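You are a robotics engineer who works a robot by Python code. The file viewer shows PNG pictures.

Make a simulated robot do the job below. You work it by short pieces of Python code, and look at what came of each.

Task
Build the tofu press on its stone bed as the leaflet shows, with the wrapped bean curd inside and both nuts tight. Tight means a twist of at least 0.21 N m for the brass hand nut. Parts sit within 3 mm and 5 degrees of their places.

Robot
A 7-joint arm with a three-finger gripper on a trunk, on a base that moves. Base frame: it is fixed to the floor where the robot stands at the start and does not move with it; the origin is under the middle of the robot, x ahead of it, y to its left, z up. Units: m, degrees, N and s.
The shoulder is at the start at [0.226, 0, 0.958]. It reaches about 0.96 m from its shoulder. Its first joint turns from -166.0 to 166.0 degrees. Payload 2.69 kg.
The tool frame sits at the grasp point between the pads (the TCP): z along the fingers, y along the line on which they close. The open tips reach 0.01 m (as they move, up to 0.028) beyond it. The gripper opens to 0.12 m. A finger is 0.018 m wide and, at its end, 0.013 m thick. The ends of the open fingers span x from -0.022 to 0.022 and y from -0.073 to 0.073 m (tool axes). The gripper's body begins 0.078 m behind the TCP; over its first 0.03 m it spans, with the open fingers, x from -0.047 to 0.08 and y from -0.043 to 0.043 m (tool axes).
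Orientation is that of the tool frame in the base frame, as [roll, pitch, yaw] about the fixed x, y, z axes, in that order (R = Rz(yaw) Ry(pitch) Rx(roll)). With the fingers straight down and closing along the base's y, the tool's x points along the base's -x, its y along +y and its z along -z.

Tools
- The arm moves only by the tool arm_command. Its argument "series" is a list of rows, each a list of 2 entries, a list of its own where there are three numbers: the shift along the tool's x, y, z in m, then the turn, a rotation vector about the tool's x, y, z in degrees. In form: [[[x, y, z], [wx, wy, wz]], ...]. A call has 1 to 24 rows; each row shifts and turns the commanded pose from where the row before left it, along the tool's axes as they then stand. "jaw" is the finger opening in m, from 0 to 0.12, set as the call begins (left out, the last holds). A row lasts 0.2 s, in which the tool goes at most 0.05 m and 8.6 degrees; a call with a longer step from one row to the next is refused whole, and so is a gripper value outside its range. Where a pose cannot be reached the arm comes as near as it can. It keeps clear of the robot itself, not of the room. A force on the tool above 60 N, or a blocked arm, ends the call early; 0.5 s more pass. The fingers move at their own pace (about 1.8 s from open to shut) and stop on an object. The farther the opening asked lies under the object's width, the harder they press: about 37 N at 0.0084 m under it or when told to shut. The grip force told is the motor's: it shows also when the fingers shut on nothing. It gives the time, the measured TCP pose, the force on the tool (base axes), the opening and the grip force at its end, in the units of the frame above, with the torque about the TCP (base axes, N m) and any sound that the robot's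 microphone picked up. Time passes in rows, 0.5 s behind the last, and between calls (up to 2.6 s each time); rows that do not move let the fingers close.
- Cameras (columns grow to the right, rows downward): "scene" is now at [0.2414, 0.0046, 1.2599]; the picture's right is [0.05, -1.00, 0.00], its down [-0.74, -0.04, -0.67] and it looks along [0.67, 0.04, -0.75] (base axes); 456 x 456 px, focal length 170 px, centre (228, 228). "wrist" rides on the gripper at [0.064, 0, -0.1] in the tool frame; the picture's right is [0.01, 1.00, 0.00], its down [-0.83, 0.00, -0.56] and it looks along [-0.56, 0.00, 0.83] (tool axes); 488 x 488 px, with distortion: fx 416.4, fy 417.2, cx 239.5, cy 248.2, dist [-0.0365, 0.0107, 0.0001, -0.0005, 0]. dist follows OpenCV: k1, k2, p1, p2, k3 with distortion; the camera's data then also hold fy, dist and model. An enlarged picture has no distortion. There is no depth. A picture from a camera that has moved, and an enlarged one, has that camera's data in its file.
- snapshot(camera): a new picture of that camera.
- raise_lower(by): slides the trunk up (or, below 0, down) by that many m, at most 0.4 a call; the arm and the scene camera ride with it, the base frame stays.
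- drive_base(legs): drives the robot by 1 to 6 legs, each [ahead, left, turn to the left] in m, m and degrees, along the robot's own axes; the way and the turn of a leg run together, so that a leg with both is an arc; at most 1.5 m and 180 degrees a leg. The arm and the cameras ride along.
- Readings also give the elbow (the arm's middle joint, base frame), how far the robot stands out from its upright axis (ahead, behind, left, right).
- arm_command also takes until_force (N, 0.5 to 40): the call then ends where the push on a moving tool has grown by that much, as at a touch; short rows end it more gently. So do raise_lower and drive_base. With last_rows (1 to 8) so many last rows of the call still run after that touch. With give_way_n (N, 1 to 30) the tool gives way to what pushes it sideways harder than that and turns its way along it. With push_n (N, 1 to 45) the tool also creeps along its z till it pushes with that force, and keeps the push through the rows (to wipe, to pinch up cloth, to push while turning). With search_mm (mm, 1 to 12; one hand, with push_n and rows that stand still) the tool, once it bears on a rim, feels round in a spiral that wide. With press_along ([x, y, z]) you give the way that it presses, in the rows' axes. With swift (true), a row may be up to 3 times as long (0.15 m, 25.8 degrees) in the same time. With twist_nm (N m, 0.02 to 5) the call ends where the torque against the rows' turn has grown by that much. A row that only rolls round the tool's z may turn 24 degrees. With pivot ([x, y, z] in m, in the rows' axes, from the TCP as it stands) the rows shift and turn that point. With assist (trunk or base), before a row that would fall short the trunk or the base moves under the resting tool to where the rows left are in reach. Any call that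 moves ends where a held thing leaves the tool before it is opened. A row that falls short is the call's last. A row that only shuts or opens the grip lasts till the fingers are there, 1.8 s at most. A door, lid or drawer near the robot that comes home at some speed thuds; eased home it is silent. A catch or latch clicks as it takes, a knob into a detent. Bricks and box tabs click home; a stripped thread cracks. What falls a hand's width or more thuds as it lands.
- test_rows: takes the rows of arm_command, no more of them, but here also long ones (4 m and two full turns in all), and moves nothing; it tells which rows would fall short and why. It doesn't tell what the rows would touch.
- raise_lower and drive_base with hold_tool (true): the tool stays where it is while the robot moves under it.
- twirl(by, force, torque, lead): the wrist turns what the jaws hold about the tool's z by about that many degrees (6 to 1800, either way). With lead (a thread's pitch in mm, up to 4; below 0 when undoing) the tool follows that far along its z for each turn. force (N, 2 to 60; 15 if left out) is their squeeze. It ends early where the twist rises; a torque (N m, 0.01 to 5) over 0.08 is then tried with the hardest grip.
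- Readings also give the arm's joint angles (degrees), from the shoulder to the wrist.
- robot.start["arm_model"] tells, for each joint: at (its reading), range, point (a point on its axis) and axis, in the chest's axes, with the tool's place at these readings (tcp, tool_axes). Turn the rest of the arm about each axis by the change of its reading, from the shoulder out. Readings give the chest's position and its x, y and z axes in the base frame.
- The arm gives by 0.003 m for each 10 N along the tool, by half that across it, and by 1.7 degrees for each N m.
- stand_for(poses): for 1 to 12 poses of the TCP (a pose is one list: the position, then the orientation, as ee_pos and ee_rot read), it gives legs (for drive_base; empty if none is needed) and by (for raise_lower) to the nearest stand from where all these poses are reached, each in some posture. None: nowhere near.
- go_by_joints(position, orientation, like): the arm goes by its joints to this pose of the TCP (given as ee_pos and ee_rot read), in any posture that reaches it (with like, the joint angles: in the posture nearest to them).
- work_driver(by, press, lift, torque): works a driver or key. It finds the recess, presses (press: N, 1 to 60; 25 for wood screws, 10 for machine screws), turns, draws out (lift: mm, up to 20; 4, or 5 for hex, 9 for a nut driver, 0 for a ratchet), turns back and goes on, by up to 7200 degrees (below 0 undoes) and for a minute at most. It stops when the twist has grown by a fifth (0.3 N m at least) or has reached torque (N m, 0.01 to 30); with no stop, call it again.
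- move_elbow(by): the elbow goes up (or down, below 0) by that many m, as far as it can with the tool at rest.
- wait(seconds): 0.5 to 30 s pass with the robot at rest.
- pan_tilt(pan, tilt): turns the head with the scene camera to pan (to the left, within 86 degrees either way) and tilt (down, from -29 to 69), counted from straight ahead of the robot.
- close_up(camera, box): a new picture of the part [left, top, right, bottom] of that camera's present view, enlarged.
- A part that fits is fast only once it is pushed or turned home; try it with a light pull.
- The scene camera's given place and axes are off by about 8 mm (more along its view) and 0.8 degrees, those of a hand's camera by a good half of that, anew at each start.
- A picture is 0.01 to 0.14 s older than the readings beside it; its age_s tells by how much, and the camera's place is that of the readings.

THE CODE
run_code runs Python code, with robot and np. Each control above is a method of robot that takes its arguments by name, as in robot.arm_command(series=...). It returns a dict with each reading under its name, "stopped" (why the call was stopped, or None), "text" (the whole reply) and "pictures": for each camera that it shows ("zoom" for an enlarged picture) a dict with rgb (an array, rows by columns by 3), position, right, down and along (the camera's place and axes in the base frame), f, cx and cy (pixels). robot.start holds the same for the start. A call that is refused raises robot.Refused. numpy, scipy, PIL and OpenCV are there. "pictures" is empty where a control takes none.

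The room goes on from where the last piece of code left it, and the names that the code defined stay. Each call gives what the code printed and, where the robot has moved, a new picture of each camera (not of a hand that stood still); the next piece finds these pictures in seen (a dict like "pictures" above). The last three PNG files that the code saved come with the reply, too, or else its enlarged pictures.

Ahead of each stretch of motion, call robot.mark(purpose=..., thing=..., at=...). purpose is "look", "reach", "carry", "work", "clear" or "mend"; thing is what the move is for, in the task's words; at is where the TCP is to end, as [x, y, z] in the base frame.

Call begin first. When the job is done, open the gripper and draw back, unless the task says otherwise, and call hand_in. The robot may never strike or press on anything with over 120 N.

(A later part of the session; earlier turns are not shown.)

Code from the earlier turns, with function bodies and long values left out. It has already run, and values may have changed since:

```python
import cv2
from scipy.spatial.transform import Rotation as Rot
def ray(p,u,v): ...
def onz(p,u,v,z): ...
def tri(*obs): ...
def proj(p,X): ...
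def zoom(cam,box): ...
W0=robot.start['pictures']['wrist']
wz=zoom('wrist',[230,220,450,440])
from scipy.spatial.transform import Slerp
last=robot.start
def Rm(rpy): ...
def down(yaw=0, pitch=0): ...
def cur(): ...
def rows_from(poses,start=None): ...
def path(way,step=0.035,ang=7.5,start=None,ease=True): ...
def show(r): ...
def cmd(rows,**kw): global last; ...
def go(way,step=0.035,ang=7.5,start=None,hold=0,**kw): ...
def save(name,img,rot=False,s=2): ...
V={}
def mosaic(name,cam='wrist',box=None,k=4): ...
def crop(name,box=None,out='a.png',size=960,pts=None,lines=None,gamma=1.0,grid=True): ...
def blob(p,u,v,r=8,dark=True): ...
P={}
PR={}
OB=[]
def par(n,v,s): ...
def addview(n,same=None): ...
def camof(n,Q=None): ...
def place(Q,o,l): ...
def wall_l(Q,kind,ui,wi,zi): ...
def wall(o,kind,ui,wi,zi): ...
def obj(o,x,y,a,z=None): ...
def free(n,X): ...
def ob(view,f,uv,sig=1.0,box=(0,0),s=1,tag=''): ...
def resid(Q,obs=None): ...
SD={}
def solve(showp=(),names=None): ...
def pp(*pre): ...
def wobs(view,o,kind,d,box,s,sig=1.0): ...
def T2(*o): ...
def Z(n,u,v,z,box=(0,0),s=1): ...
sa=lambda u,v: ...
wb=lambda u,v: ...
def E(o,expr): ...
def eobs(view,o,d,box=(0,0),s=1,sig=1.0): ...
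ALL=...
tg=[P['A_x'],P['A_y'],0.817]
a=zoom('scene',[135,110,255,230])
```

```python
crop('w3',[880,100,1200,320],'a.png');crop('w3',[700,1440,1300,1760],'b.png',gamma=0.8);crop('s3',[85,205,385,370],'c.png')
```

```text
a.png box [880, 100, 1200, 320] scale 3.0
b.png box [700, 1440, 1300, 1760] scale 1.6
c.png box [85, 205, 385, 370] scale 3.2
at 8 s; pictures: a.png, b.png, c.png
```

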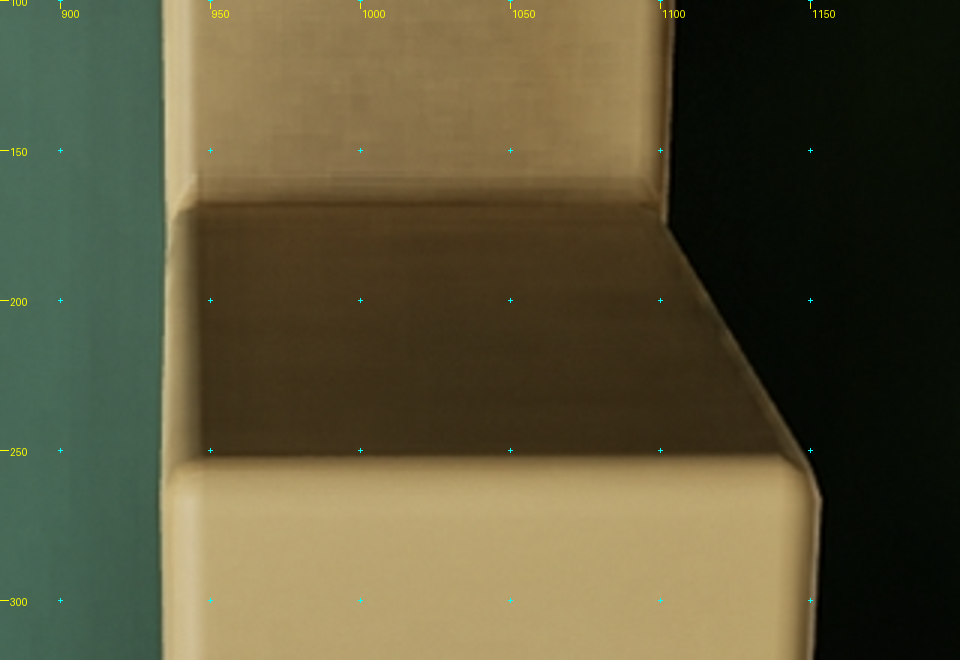

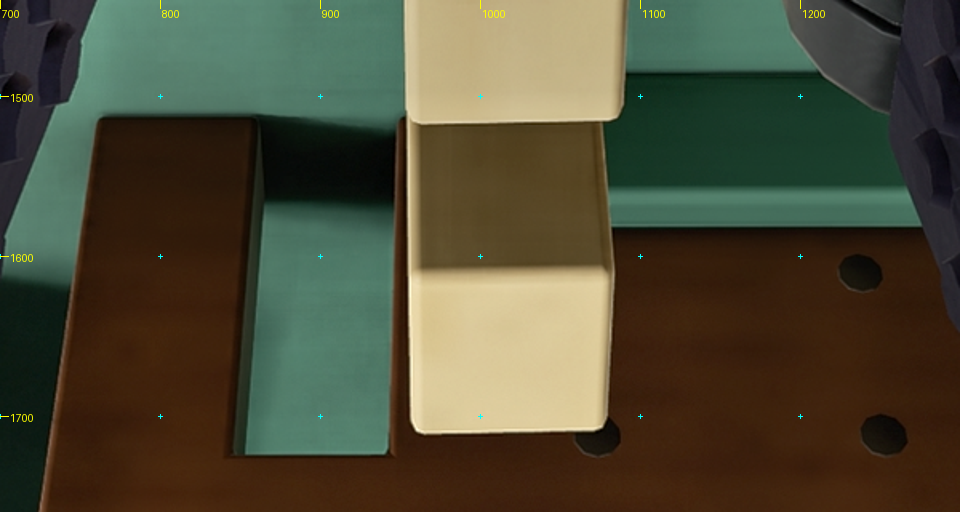

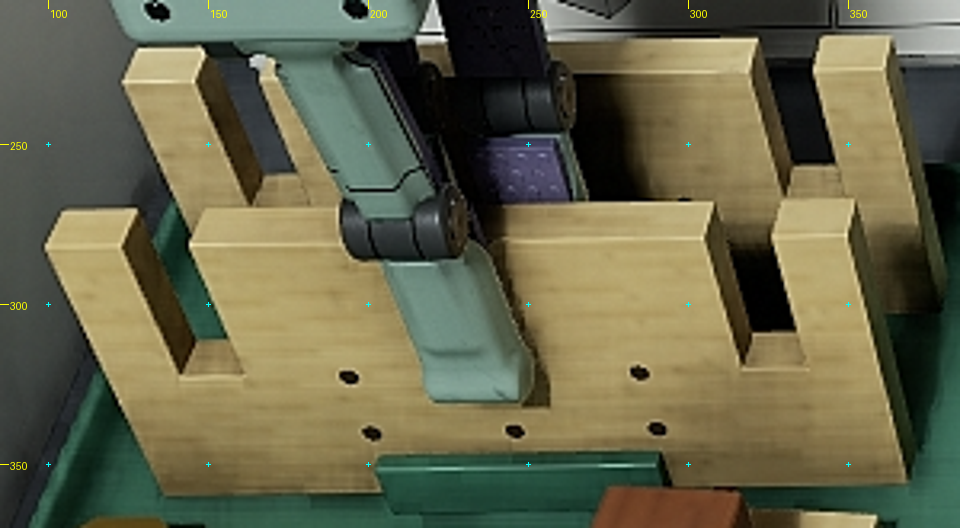

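```python
def Rof(Q,o):
    a=np.radians(Q[o+'_a']);c,s=np.cos(a),np.sin(a);R=np.array([[c,-s,0],[s,c,0],[0,0,1]])
    if o+'_ru' in Q: R=R@cv2.Rodrigues(np.radians([Q[o+'_ru'],Q[o+'_rw'],0.]))[0]
    return R
def Pof(Q,o): return np.array([Q[o+'_x'],Q[o+'_y'],Q.get(o+'_z',Q['tray_z'])])
def place(Q,o,l): return Pof(Q,o)+Rof(Q,o)@np.array(l,float)
def obj6(o,X,a,s=5):
    obj(o,X[0],X[1],a,X[2]);par(o+'_ru',0,s);par(o+'_rw',0,s)
def camR(p): return np.stack([p['right'],p['down'],p['along']],1)
ws=[V[n] for n in ('wz','w1','w2','w3')]
RTC=Rot.concatenate([Rm(p['ee_rot']).inv()*Rot.from_matrix(camR(p)) for p in ws]).mean()
print([Rm(p['ee_rot']).inv().apply(p['position']-p['ee_pos']).round(4) for p in ws])
TTC=np.mean([Rm(p['ee_rot']).inv().apply(p['position']-p['ee_pos']) for p in ws],0)
def toolof(n):
    Q=dict(P)
    for a in 'xyz': Q['wrist_t'+a]=0;Q['wrist_r'+a]=0
    c=camof(n,Q);R=Rot.from_matrix(camR(c))*RTC.inv()
    return c['position']-R.apply(TTC),R
def inhand(o,n):
    p,R=toolof(n);t=R.inv().apply(Pof(P,o)-p);Ro=R.inv()*Rot.from_matrix(Rof(P,o))
    print(o,'in hand',t.round(4),'axes',Ro.as_matrix().T.round(4).tolist());return t,Ro
obj6('A3',Pof(P,'A'),94.2)
wobs('w3','A3','l',{(1,1,2):(161,456),(1,-1,2):(824,453),(1,1,1):(166,204),(1,-1,1):(669,202)},(880,100),3,1.5)
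wobs('w3','A3','l',{(-1,1,2):(405,126),(-1,-1,2):(624,121),(-2,1,2):(409,269),(-2,-1,2):(615,265),(-3,1,2):(411,436),(-3,-1,2):(607,432)},(700,1440),1.6,1.5)
wobs('w3','C','e',{(-3,1,0):(96,117),(-2,1,0):(259,117),(-1,1,0):(397,117),(-2,1,1):(226,458),(-1,1,1):(392,458)},(700,1440),1.6,1.5)
wobs('w3','B','l',{(1,1,2):(904,119),(1,1,1):(802,79),(1,-1,1):(881,78)},(0,0),.4762,3)
wobs('s3','A3','l',{(3,1,2):(44,248),(3,-1,2):(62,210),(2,1,2):(121,247),(2,-1,2):(137,208),(1,1,2):(188,245),(1,-1,2):(204,207),(-1,1,2):(705,237),(-1,-1,2):(715,200),(-2,1,2):(772,236),(-2,-1,2):(781,199),(-3,1,2):(849,235),(-3,-1,2):(856,197),(3,1,0):(163,496),(-3,1,0):(907,483),(2,1,1):(181,376),(1,1,1):(245,375),(-1,1,1):(744,367),(-2,1,1):(808,366)},(85,205),3.2,.7)
wobs('s3','B','l',{(3,1,2):(122,84),(3,-1,2):(137,47),(2,1,2):(194,83),(-1,1,2):(749,72),(-1,-1,2):(757,37),(-2,1,2):(813,71),(-2,-1,2):(820,36),(-3,1,2):(885,70),(-3,-1,2):(892,35),(-3,1,0):(939,312)},(85,205),3.2,.7)
solve(['wrist_','scene_','tray_z','T','W','H','lL','A_','A3_','bed_']);hA=inhand('A3','w3')
```

```text
[array([ 0.0655,  0.0012, -0.0994]), array([ 0.0625, -0.0016, -0.1003]), array([ 0.0619, -0.0001, -0.0981]), array([ 0.0627,  0.0005, -0.0992])]
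rms 0.61 bad [('w3', 'A3(-2, 1, 2)', [0.3, 3.0])]
wrist_tx=-0.0012(0.0005)  wrist_rx=-0.3540(0.0523)  wrist_ty=-0.0033(0.0016)  wrist_ry=-0.1298(0.0806)  wrist_tz=-0.0025(0.0024)  wrist_rz=0.5227(0.1150)  wrist_f=1.0009(0.0014)
scene_tx=-0.0089(0.0015)  scene_rx=-0.2984(0.0981)  scene_ty=0.0075(0.0022)  scene_ry=0.4015(0.1171)  scene_tz=-0.0020(0.0026)  scene_rz=0.3423(0.1098)  scene_f=1.0002(0.0019)
tray_z=0.7488(0.0029)
T=0.0119(0.0001)
W=0.0134(0.0001)
H=0.0692(0.0002)
lL=0.1607(0.0003)
A_x=0.7216(0.0004)  A_y=0.2877(0.0004)  A_a=94.2568(0.1412)
A3_x=0.7221(0.0005)  A3_y=0.2878(0.0004)  A3_a=94.0030(0.1433)  A3_z=0.7492(0.0029)  A3_ru=1.4558(0.1605)  A3_rw=0.0243(0.0928)
bed_x=0.6409(0.0010)  bed_y=-0.1217(0.0008)  bed_a=94.1703(0.1624)  bed_z=0.7681(0.0030)
A3 in hand [-0.0008  0.0004  0.0681] axes [[1.0, 0.0047, 0.0046], [0.0048, -0.9998, -0.0207], [0.0045, 0.0207, -0.9998]]
at 8 s; pictures: none, as the robot has not moved
```

```python
def H4(p,R): 
    M=np.eye(4);M[:3,:3]=R.as_matrix();M[:3,3]=p;return M
def fmt(M): return (M[:3,3].round(4).tolist(),Rot.from_matrix(M[:3,:3]).as_euler('xyz',degrees=True).round(2).tolist())
meas=[([0.3779, 0.1852, 0.9974],[179.9,-0.1,180]),([0.6594, 0.2205, 0.9811],[-180,-0.3,179.9]),([0.7278, 0.289, 0.8815],[179.6,-0.1,94.1]),([0.7216, 0.2871, 0.8153],[-179.9,0,94.8]),([0.7215, 0.2886, 0.8181],[-179.7,-0.1,94.3])]
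tgs=[([0.66,0.22,0.98],down(0)),([0.7265,0.2881,0.88],down(-85.5)),(tg,down(-85.8)),(tg,down(-85.8))]
for p in ws: print((RTC.inv()*Rm(p['ee_rot']).inv()*Rot.from_matrix(camR(p))).as_rotvec(degrees=True).round(2))
XC=H4([0.064,0,-0.1],RTC)
def toolcam(p): return H4(p['position'],Rot.from_matrix(camR(p)))@np.linalg.inv(XC)
C=toolcam(ws[0]);print('start',fmt(C))
vs=[ws[1],ws[2],None,ws[3]]
for k in range(4):
    C=C@np.linalg.inv(H4(meas[k][0],Rm(meas[k][1])))@H4(*tgs[k])
    print('cmd',fmt(C),'\n cam',fmt(toolcam(vs[k])) if vs[k] else None,'\n ee ',meas[k+1])
for n in ('s1','s2','s3'): print(V[n]['position'],V[n]['along'],V[n]['right'])
am=robot.start['arm_model']
def fk(q,chest):
    M=np.eye(4)
    for i in range(7):
        R=Rot.from_rotvec(np.array(am['axis'][i])/np.linalg.norm(am['axis'][i])*np.radians(q[i]-am['at'][i]));c=np.array(am['point'][i])
        M=M@H4(c-R.apply(c),R)
    M=M@H4(am['tcp'],Rot.from_matrix(np.array(am['tool_axes']).T));M[:3,3]+=chest;return M
for q in (am['at'],[22.3, 108.6, -68.8, 91.8, -69.2, 109.5, -103.4],[11.7, 108.1, -87.6, 79.8, -72.9, 95.2, -24.9],[12.9, 103.5, -91.1, 84.5, -76.3, 90.1, -23.2],[12.7, 103.6, -91.0, 84.3, -76.1, 90.3, -22.8]): print(fmt(fk(q,np.array([0.1272,0.0009,0.9593]))))
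```

```text
[-0.08 -0.16  0.04]
[ 0.02  0.02 -0.01]
[ 0.02  0.08 -0.04]
[0.04 0.07 0.01]
start ([0.3766, 0.186, 0.9969], [-179.99, -0.02, 179.88])
cmd ([0.6588, 0.2202, 0.9798], [-179.89, 0.08, 179.88]) 
 cam ([0.6608, 0.2189, 0.9813], [179.99, -0.32, 179.91]) 
 ee  ([0.6594, 0.2205, 0.9811], [-180, -0.3, 179.9])
cmd ([0.7265, 0.2876, 0.879], [179.63, 0.14, 94.48]) 
 cam ([0.728, 0.2869, 0.8796], [179.56, -0.12, 94.18]) 
 ee  ([0.7278, 0.289, 0.8815], [179.6, -0.1, 94.1])
cmd ([0.7204, 0.2866, 0.8145], [-179.97, 0.24, 94.58]) 
 cam None 
 ee  ([0.7216, 0.2871, 0.8153], [-179.9, 0, 94.8])
cmd ([0.7204, 0.2878, 0.8162], [179.93, 0.24, 93.98]) 
 cam ([0.7222, 0.2874, 0.8172], [-179.76, -0.14, 94.33]) 
 ee  ([0.7215, 0.2886, 0.8181], [-179.7, -0.1, 94.3])
[0.2415 0.0047 1.26  ] [ 0.6649  0.0356 -0.7461] [ 5.350e-02 -9.986e-01  1.000e-04]
[0.2414 0.0046 1.26  ] [ 0.665   0.0356 -0.746 ] [ 0.0535 -0.9986  0.    ]
[0.2414 0.0046 1.26  ] [ 0.665   0.0357 -0.746 ] [ 0.0536 -0.9986  0.    ]
([0.3791, 0.1868, 0.9989], [179.93, -0.02, 179.94])
([0.6604, 0.222, 0.9821], [180.0, -0.34, -179.94])
([0.7285, 0.2888, 0.8816], [179.59, -0.04, 94.18])
([0.7228, 0.2882, 0.8169], [-179.9, -0.17, 94.69])
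([0.7222, 0.2895, 0.8186], [-179.78, -0.17, 94.32])
at 8 s; pictures: none, as the robot has not moved
```

```python
qs={'wz':am['at'],'w1':[22.3, 108.6, -68.8, 91.8, -69.2, 109.5, -103.4],'w2':[11.7, 108.1, -87.6, 79.8, -72.9, 95.2, -24.9],'w3':[12.7, 103.6, -91.0, 84.3, -76.1, 90.3, -22.8]}
W0.update(ee_pos=wz['ee_pos'],ee_rot=wz['ee_rot'])
for n,p in V.items():
    if p['cam']=='wrist':
        p.setdefault('raw',H4(p['position'],Rot.from_matrix(camR(p))));p['q']=qs[p['pk']];p['chest']=np.array([0.1272,0.0009,0.9593])
def setsrc(w):
    for n,p in V.items():
        if p['cam']!='wrist': continue
        Ms=[p['raw'],H4(p['ee_pos'],Rm(p['ee_rot']))@XC,fk(p['q'],p['chest']-0.001)@XC]
        R=Rot.from_matrix([M[:3,:3] for M in Ms]).mean(weights=w).as_matrix()
        p['position']=sum(a*M[:3,3] for a,M in zip(w,Ms))/sum(w);p['right'],p['down'],p['along']=R.T
for w in ([1,0,0],[0,1,0],[0,0,1],[1,1,1]):
    setsrc(w);print(w);solve(['wrist_','T','H','lL'])
    print('prior cost',sum(((P[n]-PR[n][0])/PR[n][1])**2 for n in P))
    for n in qs: print(n,[round(P[n+'_t'+a]*1000,2) for a in 'xyz'],[round(P[n+'_r'+a],2) for a in 'xyz'])
print(last['pictures']['wrist']['position'],seen['wrist']['position'],V['w3']['raw'][:3,3])
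```

```text
[1, 0, 0]
rms 0.61 bad [('w3', 'A3(-2, 1, 2)', [0.3, 3.0])]
wrist_tx=-0.0012(0.0005)  wrist_rx=-0.3539(0.0523)  wrist_ty=-0.0033(0.0016)  wrist_ry=-0.1287(0.0806)  wrist_tz=-0.0025(0.0024)  wrist_rz=0.5205(0.1150)  wrist_f=1.0009(0.0014)
T=0.0119(0.0001)
H=0.0692(0.0002)
lL=0.1607(0.0003)
prior cost 49.81671857258822
wz [np.float64(-0.1), np.float64(0.11), np.float64(0.13)] [np.float64(-0.02), np.float64(-0.03), np.float64(0.05)]
w1 [np.float64(0.05), np.float64(-0.13), np.float64(-0.12)] [np.float64(0.09), np.float64(-0.02), np.float64(0.1)]
w2 [np.float64(0.14), np.float64(0.27), np.float64(-0.59)] [np.float64(-0.17), np.float64(0.1), np.float64(-0.17)]
w3 [np.float64(-0.11), np.float64(-0.29), np.float64(0.55)] [np.float64(0.1), np.float64(-0.06), np.float64(0.03)]
[0, 1, 0]
rms 0.62 bad [('w3', 'A3(-2, 1, 2)', [0.3, 3.1]), ('w3', 'A3(-2, -1, 2)', [-0.3, 3.0])]
wrist_tx=-0.0023(0.0005)  wrist_rx=-0.3301(0.0524)  wrist_ty=-0.0018(0.0016)  wrist_ry=0.0529(0.0809)  wrist_tz=-0.0021(0.0024)  wrist_rz=0.2859(0.1153)  wrist_f=1.0007(0.0014)
T=0.0119(0.0001)
H=0.0687(0.0002)
lL=0.1596(0.0003)
prior cost 43.43585811892996
wz [np.float64(-0.05), np.float64(0.09), np.float64(0.15)] [np.float64(-0.03), np.float64(-0.04), np.float64(0.06)]
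w1 [np.float64(0.01), np.float64(0.08), np.float64(-0.4)] [np.float64(0.06), np.float64(-0.02), np.float64(0.12)]
w2 [np.float64(-0.15), np.float64(0.21), np.float64(0.27)] [np.float64(-0.14), np.float64(0.11), np.float64(-0.21)]
w3 [np.float64(0.16), np.float64(-0.39), np.float64(-0.04)] [np.float64(0.1), np.float64(-0.04), np.float64(0.04)]
[0, 0, 1]
rms 0.61 bad [('w3', 'A3(-2, 1, 2)', [0.3, 3.1]), ('w3', 'A3(-2, -1, 2)', [-0.3, 3.0])]
wrist_tx=-0.0028(0.0005)  wrist_rx=-0.2934(0.0524)  wrist_ty=-0.0026(0.0016)  wrist_ry=0.0677(0.0808)  wrist_tz=-0.0026(0.0024)  wrist_rz=0.2255(0.1153)  wrist_f=1.0016(0.0014)
T=0.0119(0.0001)
H=0.0688(0.0002)
lL=0.1597(0.0003)
prior cost 43.292358006987094
wz [np.float64(-0.04), np.float64(-0.16), np.float64(0.23)] [np.float64(0.06), np.float64(-0.03), np.float64(0.02)]
w1 [np.float64(-0.0), np.float64(0.09), np.float64(-0.14)] [np.float64(0.04), np.float64(-0.05), np.float64(0.19)]
w2 [np.float64(-0.07), np.float64(0.04), np.float64(-0.32)] [np.float64(-0.14), np.float64(0.11), np.float64(-0.21)]
w3 [np.float64(0.09), np.float64(0.0), np.float64(0.2)] [np.float64(0.03), np.float64(-0.03), np.float64(0.01)]
[1, 1, 1]
rms 0.61 bad [('w3', 'A3(-2, 1, 2)', [0.3, 3.1]), ('w3', 'A3(-2, -1, 2)', [-0.3, 3.0])]
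wrist_tx=-0.0021(0.0005)  wrist_rx=-0.3259(0.0523)  wrist_ty=-0.0026(0.0016)  wrist_ry=-0.0031(0.0808)  wrist_tz=-0.0024(0.0024)  wrist_rz=0.3446(0.1152)  wrist_f=1.0011(0.0014)
T=0.0119(0.0001)
H=0.0689(0.0002)
lL=0.1600(0.0003)
prior cost 40.18617134246373
wz [np.float64(-0.06), np.float64(0.01), np.float64(0.17)] [np.float64(0.0), np.float64(-0.03), np.float64(0.04)]
w1 [np.float64(0.02), np.float64(0.01), np.float64(-0.22)] [np.float64(0.06), np.float64(-0.03), np.float64(0.14)]
w2 [np.float64(-0.03), np.float64(0.17), np.float64(-0.21)] [np.float64(-0.15), np.float64(0.11), np.float64(-0.2)]
w3 [np.float64(0.05), np.float64(-0.22), np.float64(0.24)] [np.float64(0.08), np.float64(-0.04), np.float64(0.03)]
Traceback (most recent call last):
  File "code20", line 17, in <module>
    print(last['pictures']['wrist']['position'],seen['wrist']['position'],V['w3']['raw'][:3,3])
          ~~~~~~~~~~~~~~~~^^^^^^^^^
KeyError: 'wrist'
at 8 s; pictures: none, as the robot has not moved
```

```python
def addview(n,same=None):
    p=V[n];p['pk']=same or n
    if p['cam']=='wrist':
        p.setdefault('raw',H4(p['position'],Rot.from_matrix(camR(p))));p.setdefault('q',last['joint angles']);p.setdefault('chest',np.array(last['chest position']));setsrc([1,1,1])
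    if same is None:
        st,sr=(0.0007,0.12) if p['cam']=='wrist' else (0.0002,0.02)
        for a in 'xyz': par(n+'_t'+a,0,st);par(n+'_r'+a,0,sr)
for n in ('wz','w1','w2','w3','s1','s2','s3'): addview(n)
solve(ALL+['A3_']);hA=inhand('A3','w3')
CMD=toolof('w3')
def cur(): return CMD
def sync():
    global CMD
    M=fk(last['joint angles'],np.array(last['chest position'])-0.001)
    CMD=((np.array(last['ee_pos'])+M[:3,3])/2,Rot.concatenate([Rm(last['ee_rot']),Rot.from_matrix(M[:3,:3])]).mean())
def cmd(rows,**kw):
    global last,CMD
    r=robot.arm_command(series=rows,**kw);last=r;show(r)
    if r['stopped'] or any(k in kw for k in ('push_n','give_way_n','pivot')): sync()
    else:
        p,R=CMD
        for s,w in rows: p=p+R.apply(s);R=R*Rot.from_rotvec(w,degrees=True)
        CMD=(p,R)
    print('   cmd',fmt(H4(*CMD)))
    return r
def rounded(way,rad=0.03):
    p,R=cur();W=[[p,R,None]]
    for w in way: W.append([np.array(w[0],float),w[1] if w[1] is not None else W[-1][1],w[2] if len(w)>2 else 0.035])
    out=[]
    for i in range(1,len(W)-1):
        a,b,c=W[i-1][0],W[i][0],W[i+1][0];la,lc=np.linalg.norm(a-b),np.linalg.norm(c-b)
        rr=rad[i-1] if np.ndim(rad) else rad
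        fa,fc=min(rr/la,.5),min(rr/lc,.5)
        Ra=Slerp([0,1],Rot.concatenate([W[i][1],W[i-1][1]]))(fa);Rc=Slerp([0,1],Rot.concatenate([W[i][1],W[i+1][1]]))(fc)
        sl=Slerp([0,1],Rot.concatenate([Ra,Rc]))
        for t in np.linspace(0,1,6):
            out.append(((1-t)**2*(b+(a-b)*fa)+2*t*(1-t)*b+t*t*(b+(c-b)*fc),sl(t),W[i][2]*(1-t)+W[i+1][2]*t))
    out.append(tuple(W[-1]));return out
def tool_for(h,X,Ro):
    R=Ro*h[1].inv();return np.array(X)-R.apply(h[0]),R
Rz=lambda a:Rot.from_euler('z',a,degrees=True)
pt,Rt=tool_for(hA,place(P,'bed',[0,-P['eS'],0.015]),Rz(P['bed_a']))
print(fmt(H4(pt,Rt)))
p0,R0=cur()
way=rounded([([p0[0],p0[1],0.925],R0,0.025),([pt[0],pt[1],0.925],Rt,0.04),(pt,Rt,0.02)],[0.025,0.03])
print(robot.test_rows(series=rows_from(path(way)))['text'])
robot.mark(purpose='carry',thing='first long wall',at=(pt-[0,0,0.021]).tolist())
r=go(way)
mosaic('w4');addview('w4');crop('w4',gamma=0.7)
```

```text
rms 0.59 bad [('w3', 'A3(-2, 1, 2)', [0.4, 3.1]), ('w3', 'A3(-2, -1, 2)', [-0.3, 3.1])]
wrist_tx=-0.0023(0.0009)  wrist_rx=-0.3164(0.0754)  wrist_ty=-0.0022(0.0017)  wrist_ry=0.0085(0.1232)  wrist_tz=-0.0022(0.0024)  wrist_rz=0.2186(0.1735)  wrist_f=1.0013(0.0015)
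scene_tx=-0.0070(0.0019)  scene_rx=-0.3120(0.0935)  scene_ty=0.0056(0.0023)  scene_ry=0.1406(0.1454)  scene_tz=0.0005(0.0029)  scene_rz=0.0684(0.1525)  scene_f=1.0002(0.0019)
tray_z=0.7508(0.0030)
T=0.0119(0.0001)
W=0.0133(0.0001)
H=0.0689(0.0003)
lL=0.1598(0.0005)
lS=0.0580(0.0002)
lD=0.0340(0.0002)
eL=0.1154(0.0004)
eS=0.0360(0.0001)
eD=0.0351(0.0002)
A_x=0.7203(0.0008)  A_y=0.2878(0.0008)  A_a=94.6190(0.2078)
B_x=0.7750(0.0008)  B_y=0.2922(0.0008)  B_a=94.6194(0.2132)
C_x=0.7534(0.0007)  C_y=0.1500(0.0007)  C_a=4.5927(0.2186)
D_x=0.7586(0.0008)  D_y=0.0852(0.0007)  D_a=4.5823(0.2261)
bed_x=0.6431(0.0013)  bed_y=-0.1200(0.0012)  bed_a=94.5614(0.2123)  bed_z=0.7696(0.0031)
bL=0.2433(0.0010)
bW=0.1499(0.0007)
gL=0.1618(0.0007)
gE=0.1177(0.0007)
gW=0.0132(0.0002)
gD=0.0057(0.0007)
rS=0.1020(0.0004)
rH=0.1197(0.0006)
rT=0.0987(0.0005)
bH=0.0238(0.0006)
A3_x=0.7208(0.0008)  A3_y=0.2879(0.0008)  A3_a=94.3404(0.2121)  A3_z=0.7510(0.0030)  A3_ru=1.5358(0.1776)  A3_rw=0.0088(0.0928)
A3 in hand [-0.0014 -0.0005  0.067 ] axes [[1.0, -0.0012, 0.0038], [-0.0011, -0.9998, -0.0212], [0.0038, 0.0212, -0.9998]]
([0.6779, -0.1161, 0.8516], [178.79, -0.22, 94.5])
every row is in reach
t 12.0 pos [0.6739, -0.1157, 0.8538] rot [178.4, 0.2, 94.0] F [-0.3, -0.4, -1.2] T [0.0, 0.01, -0.01] gap 0.0121 grip 36.7 stop None
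   q [71.0, 102.8, -79.5, 109.0, -75.5, 94.3, -54.1] elbow [0.3723, -0.3231, 1.0445] chest [0.1272, 0.0009, 0.9594]
   + joints allow a turn about the tool's z of [150.0, -120.0]
   cmd ([0.6779, -0.1161, 0.8516], [178.79, -0.22, 94.5])
a.png box [0, 0, 2016, 2016] scale 0.4762
at 12 s; pictures: scene, wrist, a.png
```

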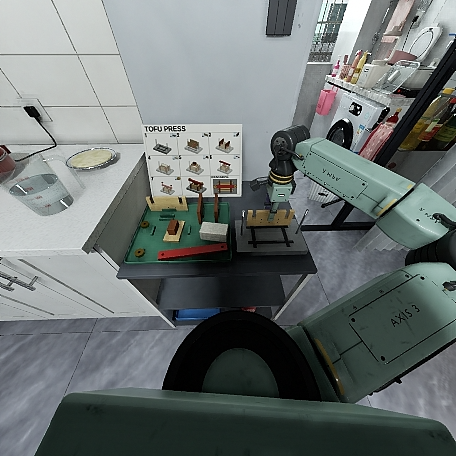

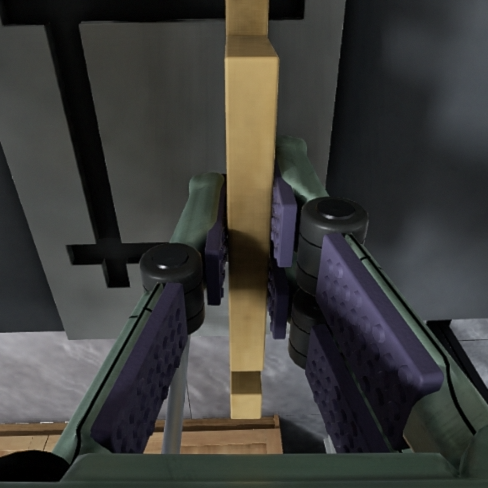

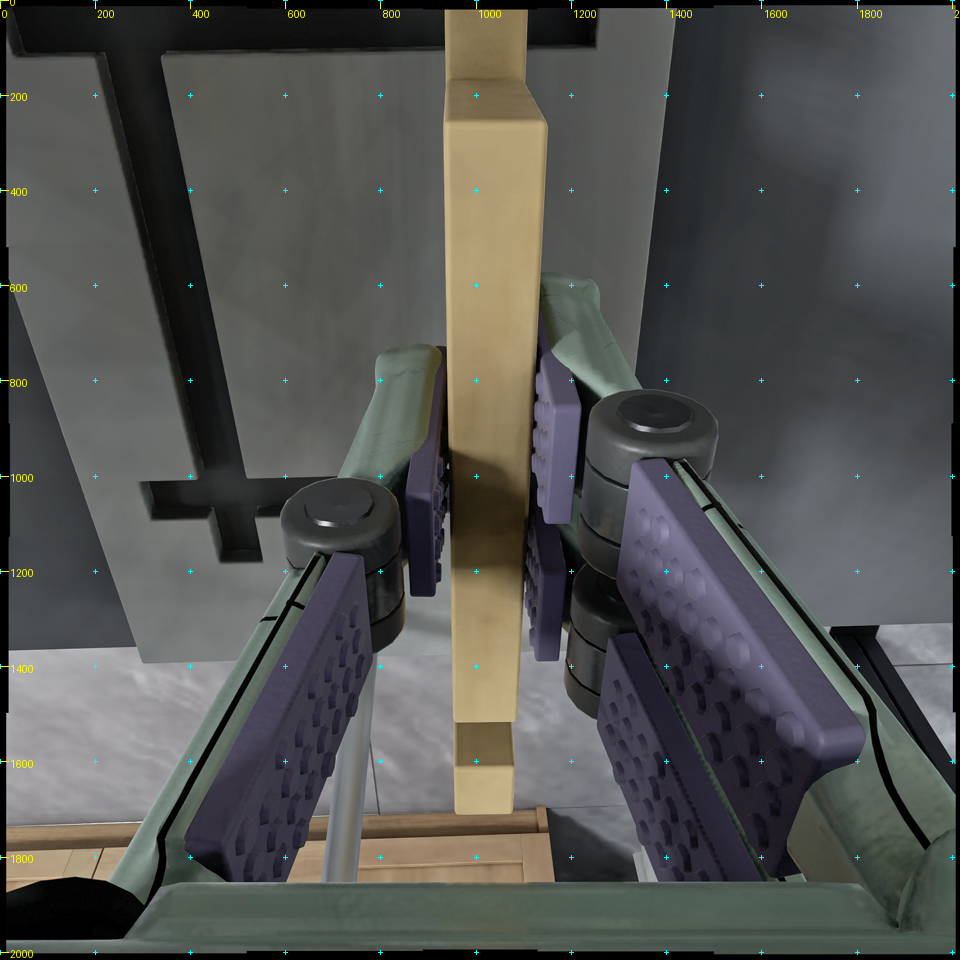

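```python
mosaic('s4','scene',[120,115,325,275],6);addview('s4')
crop('s4',[120,40,760,520],'a.png',size=1280);crop('s4',[680,520,1140,860],'b.png',gamma=0.7,size=1380)
crop('w4',[0,0,1440,1440],'c.png',gamma=0.55,size=1440)
```

```text
a.png box [120, 40, 760, 520] scale 2.0
b.png box [680, 520, 1140, 860] scale 3.0
c.png box [0, 0, 1440, 1440] scale 1.0
at 12 s; pictures: a.png, b.png, c.png
```

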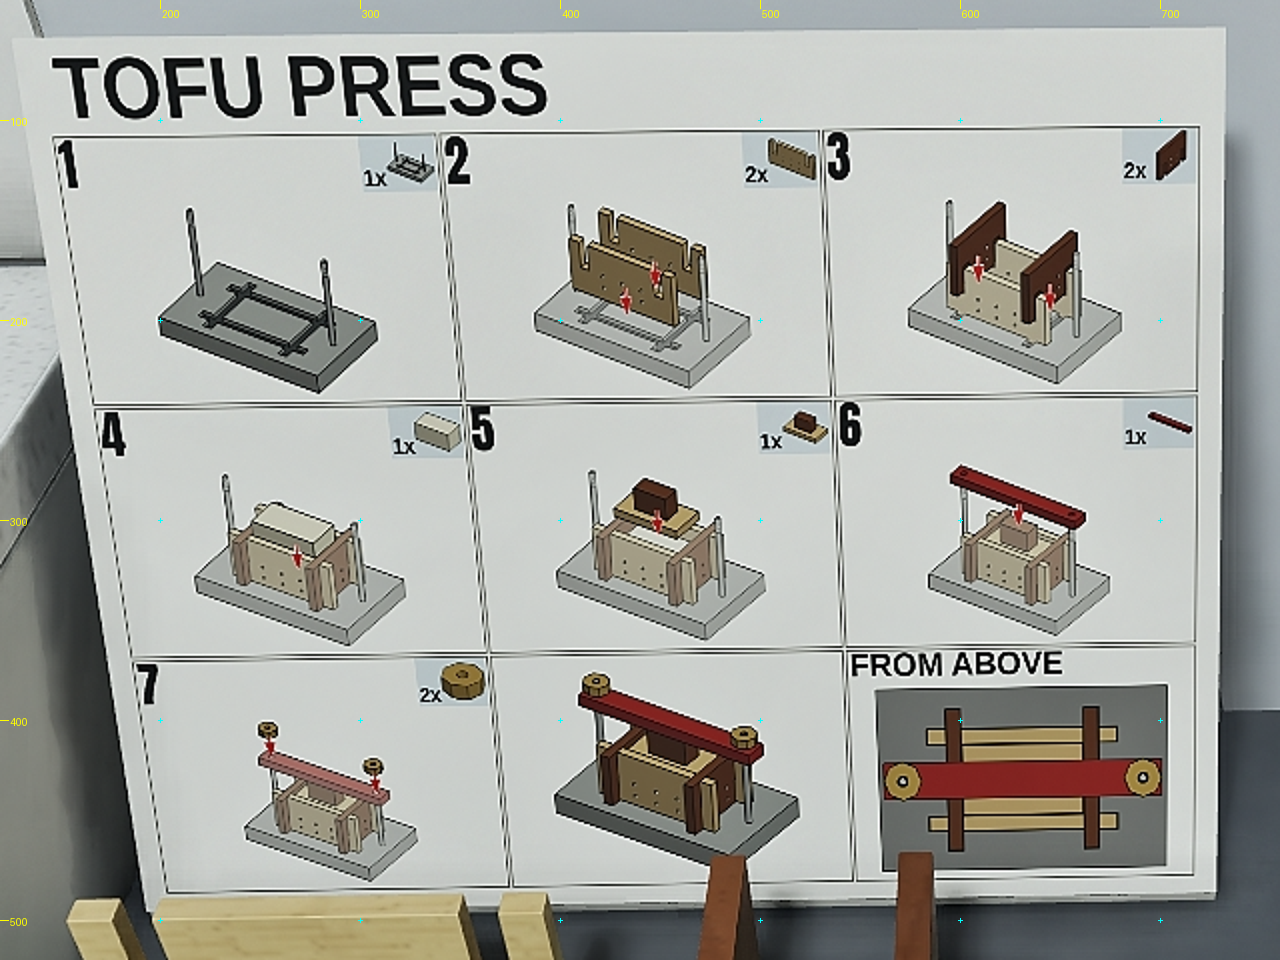

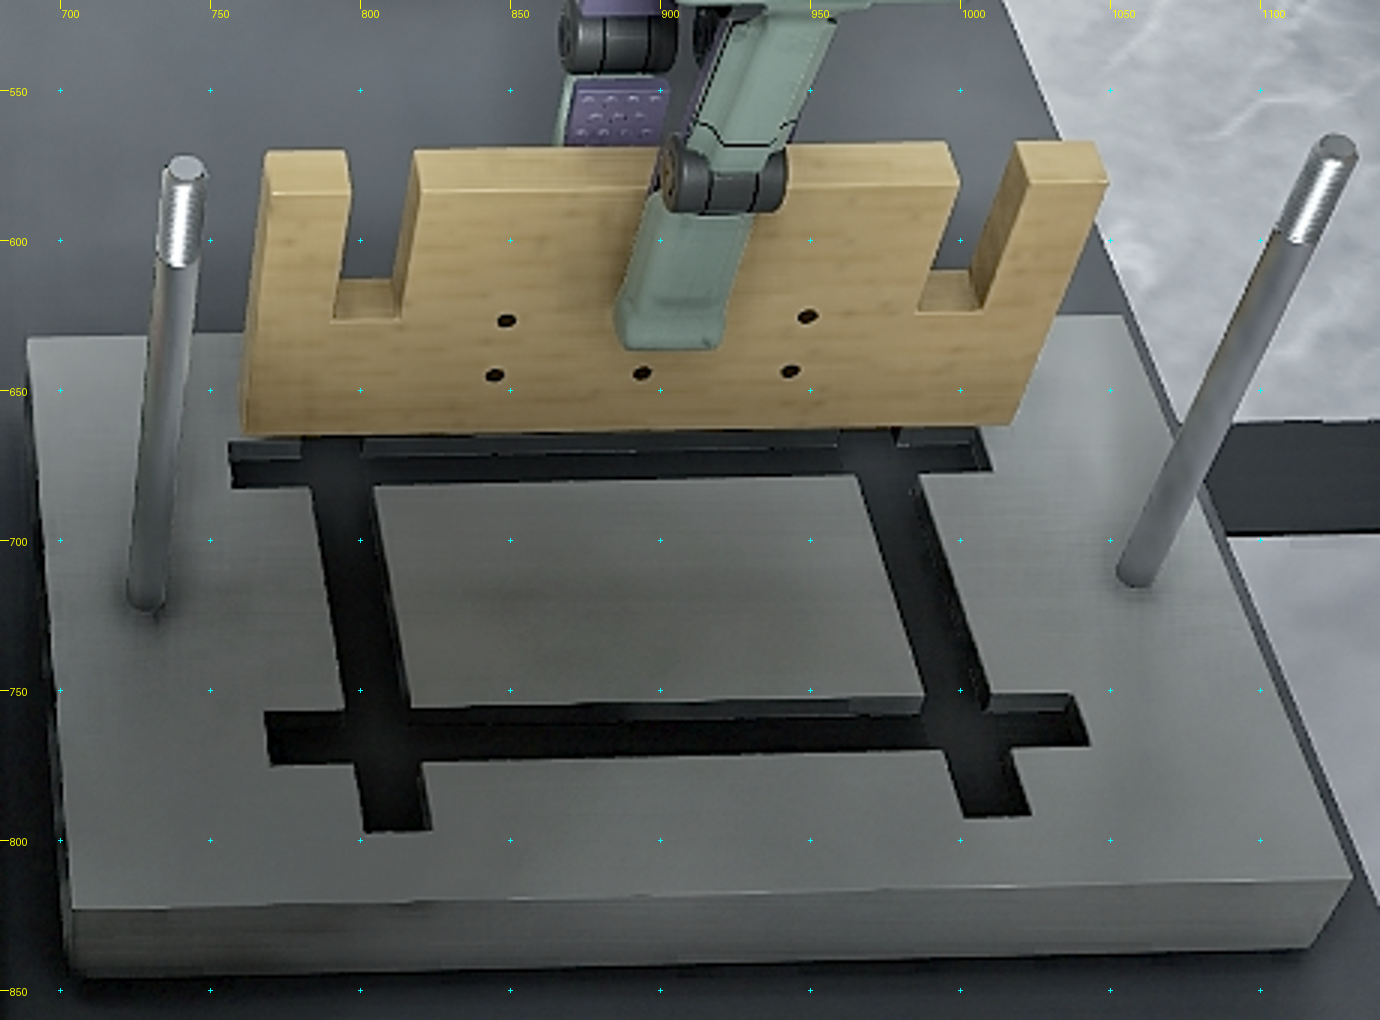

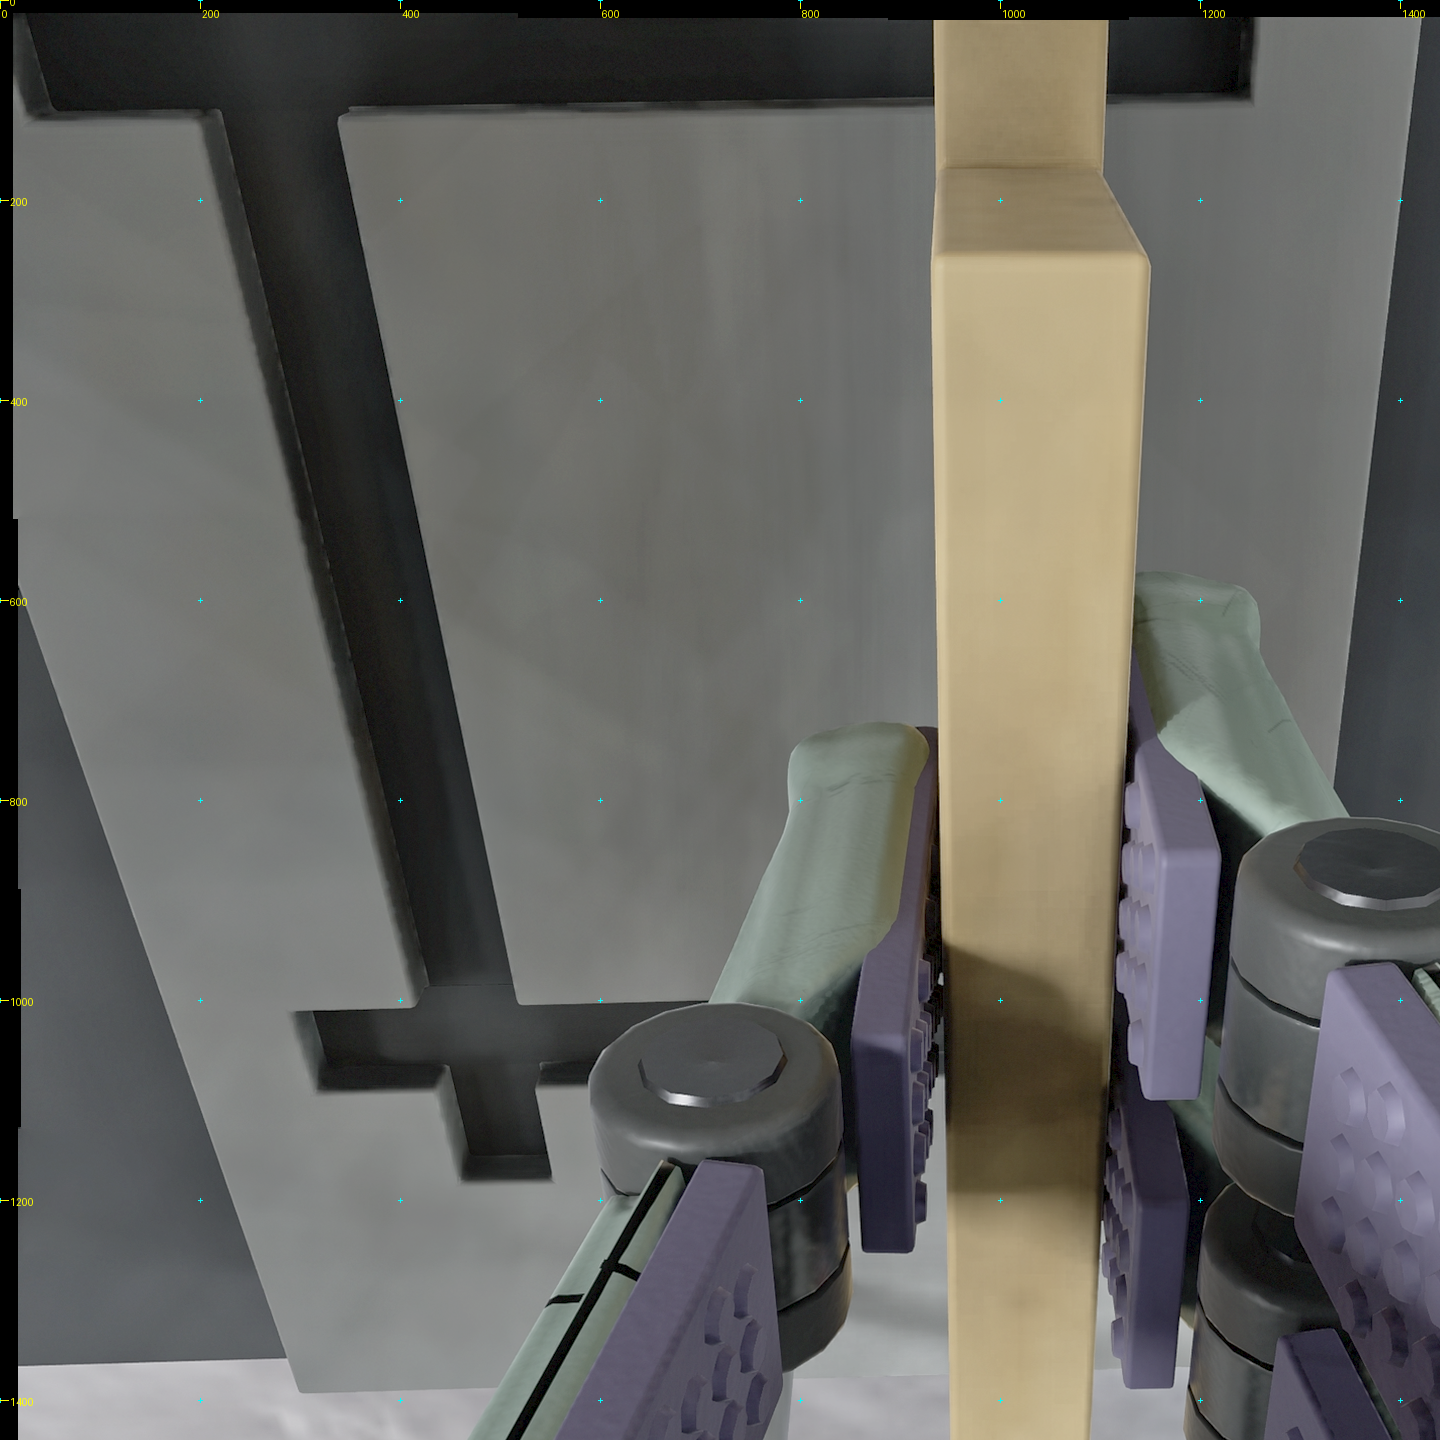

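```python
def G(a,b):
    U={0:'lS-gW/2',1:'lS+gW/2',2:'gL/2',3:'bL/2'};Wd={0:'eS-gW/2',1:'eS+gW/2',2:'gE/2',3:'bW/2'}
    return '%s(%s),%s(%s),0'%(a[0],U[int(a[1])],b[0],Wd[int(b[1])])
def gobs(view,d,box=(0,0),s=1,sig=1.0,o='bed'): eobs(view,o,{G(k[:2],k[2:]):v for k,v in d.items()},box,s,sig)
gobs('w4',{'+0+2':(26,122),'+0+1':(201,119),'+0+0':(338,117),'+0-2':(1254,101),'-0+0':(518,1005),'-0+1':(415,1007),'-0+2':(290,1010),'-1+2':(315,1093),'-1+1':(436,1090),'-1+0':(535,1087),'-2+1':(459,1183),'-2+0':(554,1181),'-3+3':(300,1393)},sig=1.5)
eobs('w4','bed',[('(0,-bW/2,0),(.05,-bW/2,0)',(1421,20)),('(0,-bW/2,0),(.05,-bW/2,0)',(1335,780)),('(0,bW/2,0),(.05,bW/2,0)',(19,585))],sig=1.5)
gobs('s4',{'+3-3':(27,338),'-3-3':(1123,313),'+3+3':(72,910),'-3+3':(1352,879),'+2-1':(228,442),'+2-0':(232,489),'+1-0':(310,487),'+0-0':(374,486),'-0-0':(856,475),'-1-0':(919,474),'-2-0':(994,472),'+2+0':(264,712),'+2+1':(270,767),'+1+0':(345,710),'+0+0':(412,708),'-0+0':(924,696),'-1+0':(991,694),'-2+0':(1072,692),'-2+1':(1091,746),'+1+1':(353,765),'+0+1':(422,763),'-0+1':(942,750),'-1+1':(1010,748),'+1+2':(364,833),'+0+2':(434,831),'-0+2':(963,818),'-1+2':(1033,816)},(680,520),3,.6)
eobs('s4','bed',{'rS,0,rH':(186,167),'rS,0,0':(146,597),'-rS,0,rH':(1339,146),'-rS,0,0':(1135,574)},(680,520),3,.6)
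def heldpose(h,n):
    p,R=toolof(n);Ro=R*h[1];X=p+R.apply(h[0]);a=np.degrees(np.arctan2(*Ro.apply([1,0,0])[[1,0]]));rv=(Rz(-a)*Ro).as_rotvec(degrees=True);return X,a,rv
def objheld(o,h,n,s=3):
    X,a,rv=heldpose(h,n);obj6(o,X,a);par(o+'_ru',rv[0],s);par(o+'_rw',rv[1],s)
objheld('A4',hA,'w4')
wobs('s4','A4','l',{(3,-1,2):(265,151),(2,-1,2):(346,150),(3,1,2):(269,193),(2,1,2):(352,191),(1,-1,2):(414,149),(1,1,2):(420,190),(-1,-1,2):(947,141),(-1,1,2):(961,182),(-2,-1,2):(1015,141),(-2,1,2):(1029,181),(-3,-1,2):(1093,140),(-3,1,2):(1109,181),(3,1,0):(245,436),(-3,1,0):(1011,423),(2,1,1):(333,321),(1,1,1):(398,319),(-1,1,1):(917,311),(-2,1,1):(982,310)},(680,520),3,.6)
crop('w4',[880,100,1200,320],'a.png');crop('w4',[880,1480,1200,1760],'b.png')
```

```text
a.png box [880, 100, 1200, 320] scale 3.0
b.png box [880, 1480, 1200, 1760] scale 3.0
at 12 s; pictures: a.png, b.png
```

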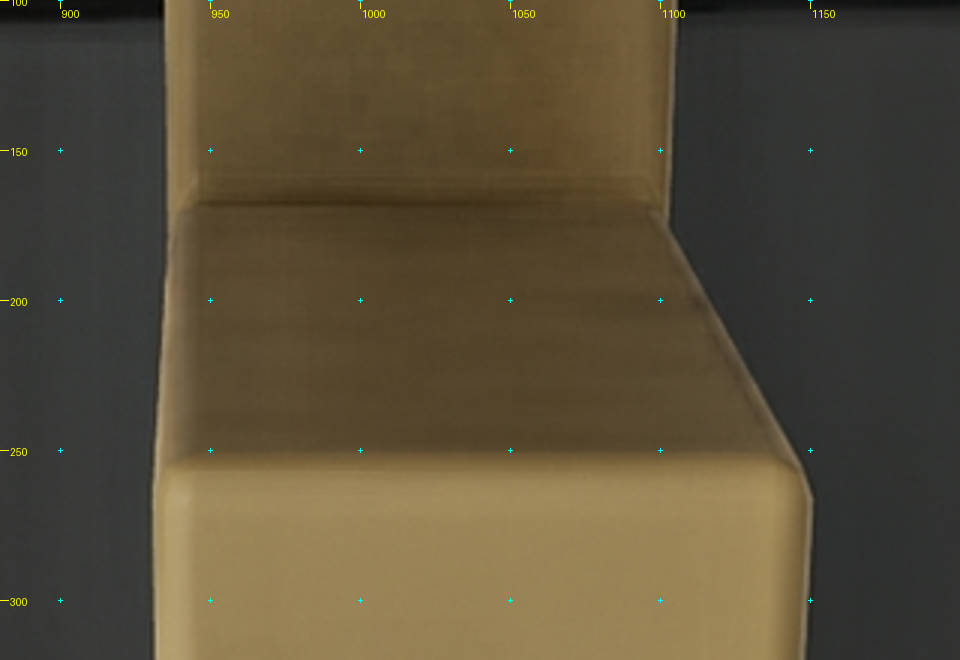

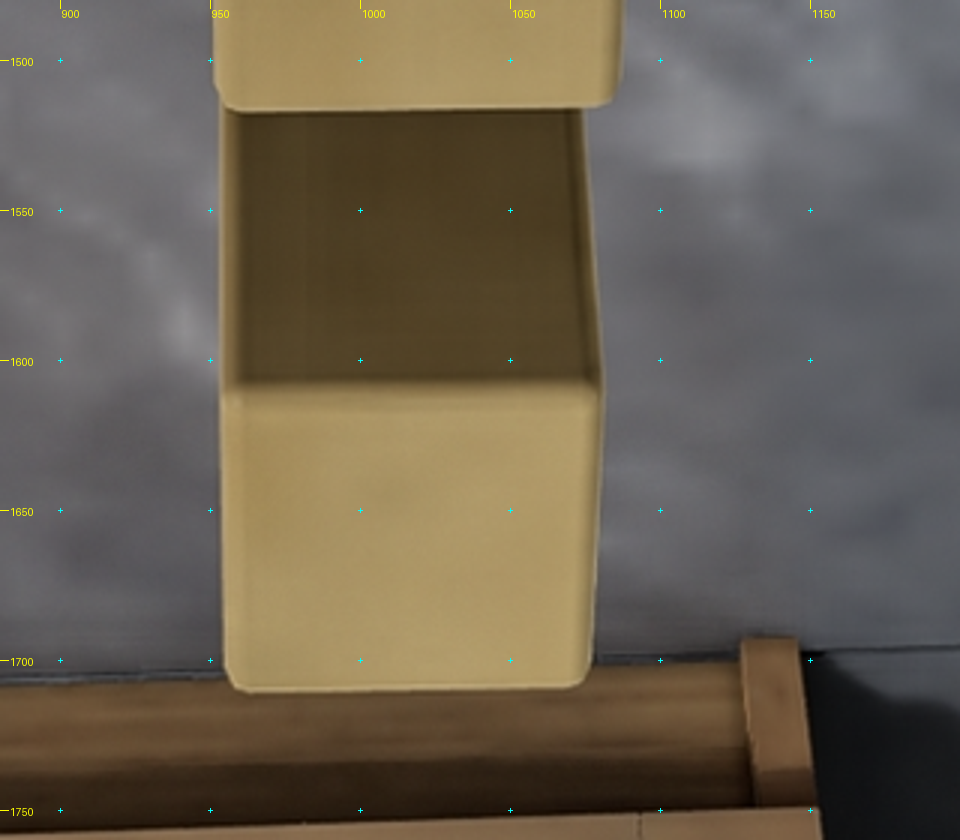

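```python
wobs('w4','A4','l',{(1,1,2):(153,460),(1,-1,2):(815,458),(1,1,1):(168,204),(1,-1,1):(671,202)},(880,100),3,1.5)
wobs('w4','A4','l',{(-1,1,2):(214,115),(-1,-1,2):(619,110),(-2,1,2):(219,389),(-2,-1,2):(605,385),(-3,1,2):(224,695),(-3,-1,2):(592,690)},(880,1480),3,1.5)
import scipy.sparse
class Track(dict):
    def __getitem__(s,k): s.used.add(k);return dict.__getitem__(s,k)
    def get(s,k,d=None): s.used.add(k);return dict.get(s,k,d)
DEP={}
def deps(o):
    if id(o) not in DEP:
        Q=Track(P);Q.used=set();resid(Q,[o]);DEP[id(o)]=(o,Q.used)
    return DEP[id(o)][1]
def solve(showp=(),names=None,it=6):
    names=names or list(P);m=np.array([PR[n][0] for n in names]);sg=np.array([PR[n][1] for n in names])
    idx={n:[i for i,o in enumerate(OB) if n in deps(o)] for n in names}
    for k in range(it):
        r=resid(P);J=np.zeros((len(OB),2,len(names)))
        for j,n in enumerate(names):
            if idx[n]:
                Q=dict(P);Q[n]+=1e-6;J[idx[n],:,j]=(resid(Q,[OB[i] for i in idx[n]])-r[idx[n]])/1e-6
        J=J.reshape(-1,len(names));r=r.ravel();x=np.array([P[n] for n in names]);d=np.zeros(len(names));w=np.ones(len(r))
        for _ in range(8):
            A=J.T@(J*w[:,None])+np.diag(1/sg**2);d=np.linalg.solve(A,-(J.T@(w*r)+(x-m)/sg**2));w=1/np.sqrt(1+(r+J@d)**2/4)
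        P.update(zip(names,(x+d).tolist()));sd=np.sqrt(np.diag(np.linalg.inv(A)))
        if np.abs(d/sd).max()<0.1: break
    SD.update(zip(names,sd))
    r=resid(P);print('rms',np.sqrt((r**2).mean()).round(2),'bad',[(OB[i][0],OB[i][4],r[i].round(1).tolist()) for i in np.where(np.abs(r).max(1)>3.3)[0]][:20])
    pp(*showp)
def rel(o,l=(0,0,0),ref='bed'):
    R=Rof(P,ref);d=R.T@(Pof(P,o)-Pof(P,ref))-np.array(l);rv=Rot.from_matrix(R.T@Rof(P,o)).as_euler('xyz',degrees=True)
    print(o,'rel mm',(d*1000).round(2),'deg',rv.round(2));return d,rv
def pv(*ns):
    for n in ns: print(n,[round(P[n+'_t'+a]*1000,2) for a in 'xyz'],[round(P[n+'_r'+a],2) for a in 'xyz'],fmt(H4(*toolof(n))))
solve(ALL+['A4_']);hA=inhand('A4','w4');rel('A4',(0,-P['eS'],0));pv('wz','w1','w2','w3','w4')
print(fmt(V['w4']['raw']@np.linalg.inv(XC)))
```

```text
rms 0.59 bad []
wrist_tx=-0.0020(0.0006)  wrist_rx=-0.2644(0.0656)  wrist_ty=-0.0022(0.0016)  wrist_ry=-0.0536(0.0933)  wrist_tz=-0.0021(0.0024)  wrist_rz=0.2982(0.1136)  wrist_f=1.0016(0.0013)
scene_tx=-0.0075(0.0011)  scene_rx=-0.3037(0.0748)  scene_ty=0.0060(0.0021)  scene_ry=0.1844(0.0864)  scene_tz=0.0006(0.0025)  scene_rz=0.1295(0.0917)  scene_f=1.0004(0.0018)
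tray_z=0.7506(0.0029)
T=0.0119(0.0000)
W=0.0132(0.0001)
H=0.0689(0.0002)
lL=0.1598(0.0003)
lS=0.0580(0.0001)
lD=0.0341(0.0002)
eL=0.1154(0.0003)
eS=0.0360(0.0001)
eD=0.0351(0.0001)
A_x=0.7204(0.0007)  A_y=0.2877(0.0007)  A_a=94.5316(0.1318)
B_x=0.7752(0.0007)  B_y=0.2921(0.0007)  B_a=94.5270(0.1398)
C_x=0.7534(0.0007)  C_y=0.1499(0.0006)  C_a=4.5037(0.1466)
D_x=0.7585(0.0007)  D_y=0.0851(0.0006)  D_a=4.4986(0.1564)
bed_x=0.6427(0.0007)  bed_y=-0.1200(0.0007)  bed_a=94.5520(0.1248)  bed_z=0.7693(0.0029)
bL=0.2435(0.0005)
bW=0.1498(0.0003)
gL=0.1619(0.0004)
gE=0.1183(0.0003)
gW=0.0133(0.0001)
gD=0.0058(0.0007)
rS=0.1021(0.0002)
rH=0.1196(0.0004)
rT=0.0987(0.0003)
bH=0.0239(0.0005)
A4_x=0.6765(0.0007)  A4_y=-0.1165(0.0007)  A4_a=93.8122(0.1373)  A4_z=0.7869(0.0029)  A4_ru=-0.6178(0.1666)  A4_rw=0.1970(0.0820)
A4 in hand [-0.0014 -0.0002  0.0671] axes [[1.0, 0.0011, 0.0023], [0.0012, -0.9999, -0.0165], [0.0023, 0.0165, -0.9999]]
A4 rel mm [ 0.76  2.11 17.6 ] deg [-0.62  0.2  -0.74]
wz [-0.08, 0.02, 0.33] [-0.04, -0.02, 0.09] ([0.3769, 0.1856, 0.9979], [179.91, -0.01, 179.86])
w1 [-0.11, 0.02, -0.44] [0.09, -0.02, 0.14] ([0.6587, 0.22, 0.9822], [179.94, -0.41, 179.82])
w2 [-0.18, -0.14, -0.14] [-0.26, 0.17, -0.23] ([0.7279, 0.2885, 0.8816], [179.57, 0.18, 94.43])
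w3 [0.12, -0.2, 0.3] [0.05, -0.08, -0.01] ([0.7215, 0.2891, 0.818], [-179.68, -0.19, 94.29])
w4 [0.14, 0.19, -0.16] [0.13, -0.06, 0.04] ([0.6747, -0.1152, 0.8539], [178.44, 0.07, 93.88])
([0.675, -0.1166, 0.8524], [178.44, 0.23, 93.88])
at 12 s; pictures: none, as the robot has not moved
```

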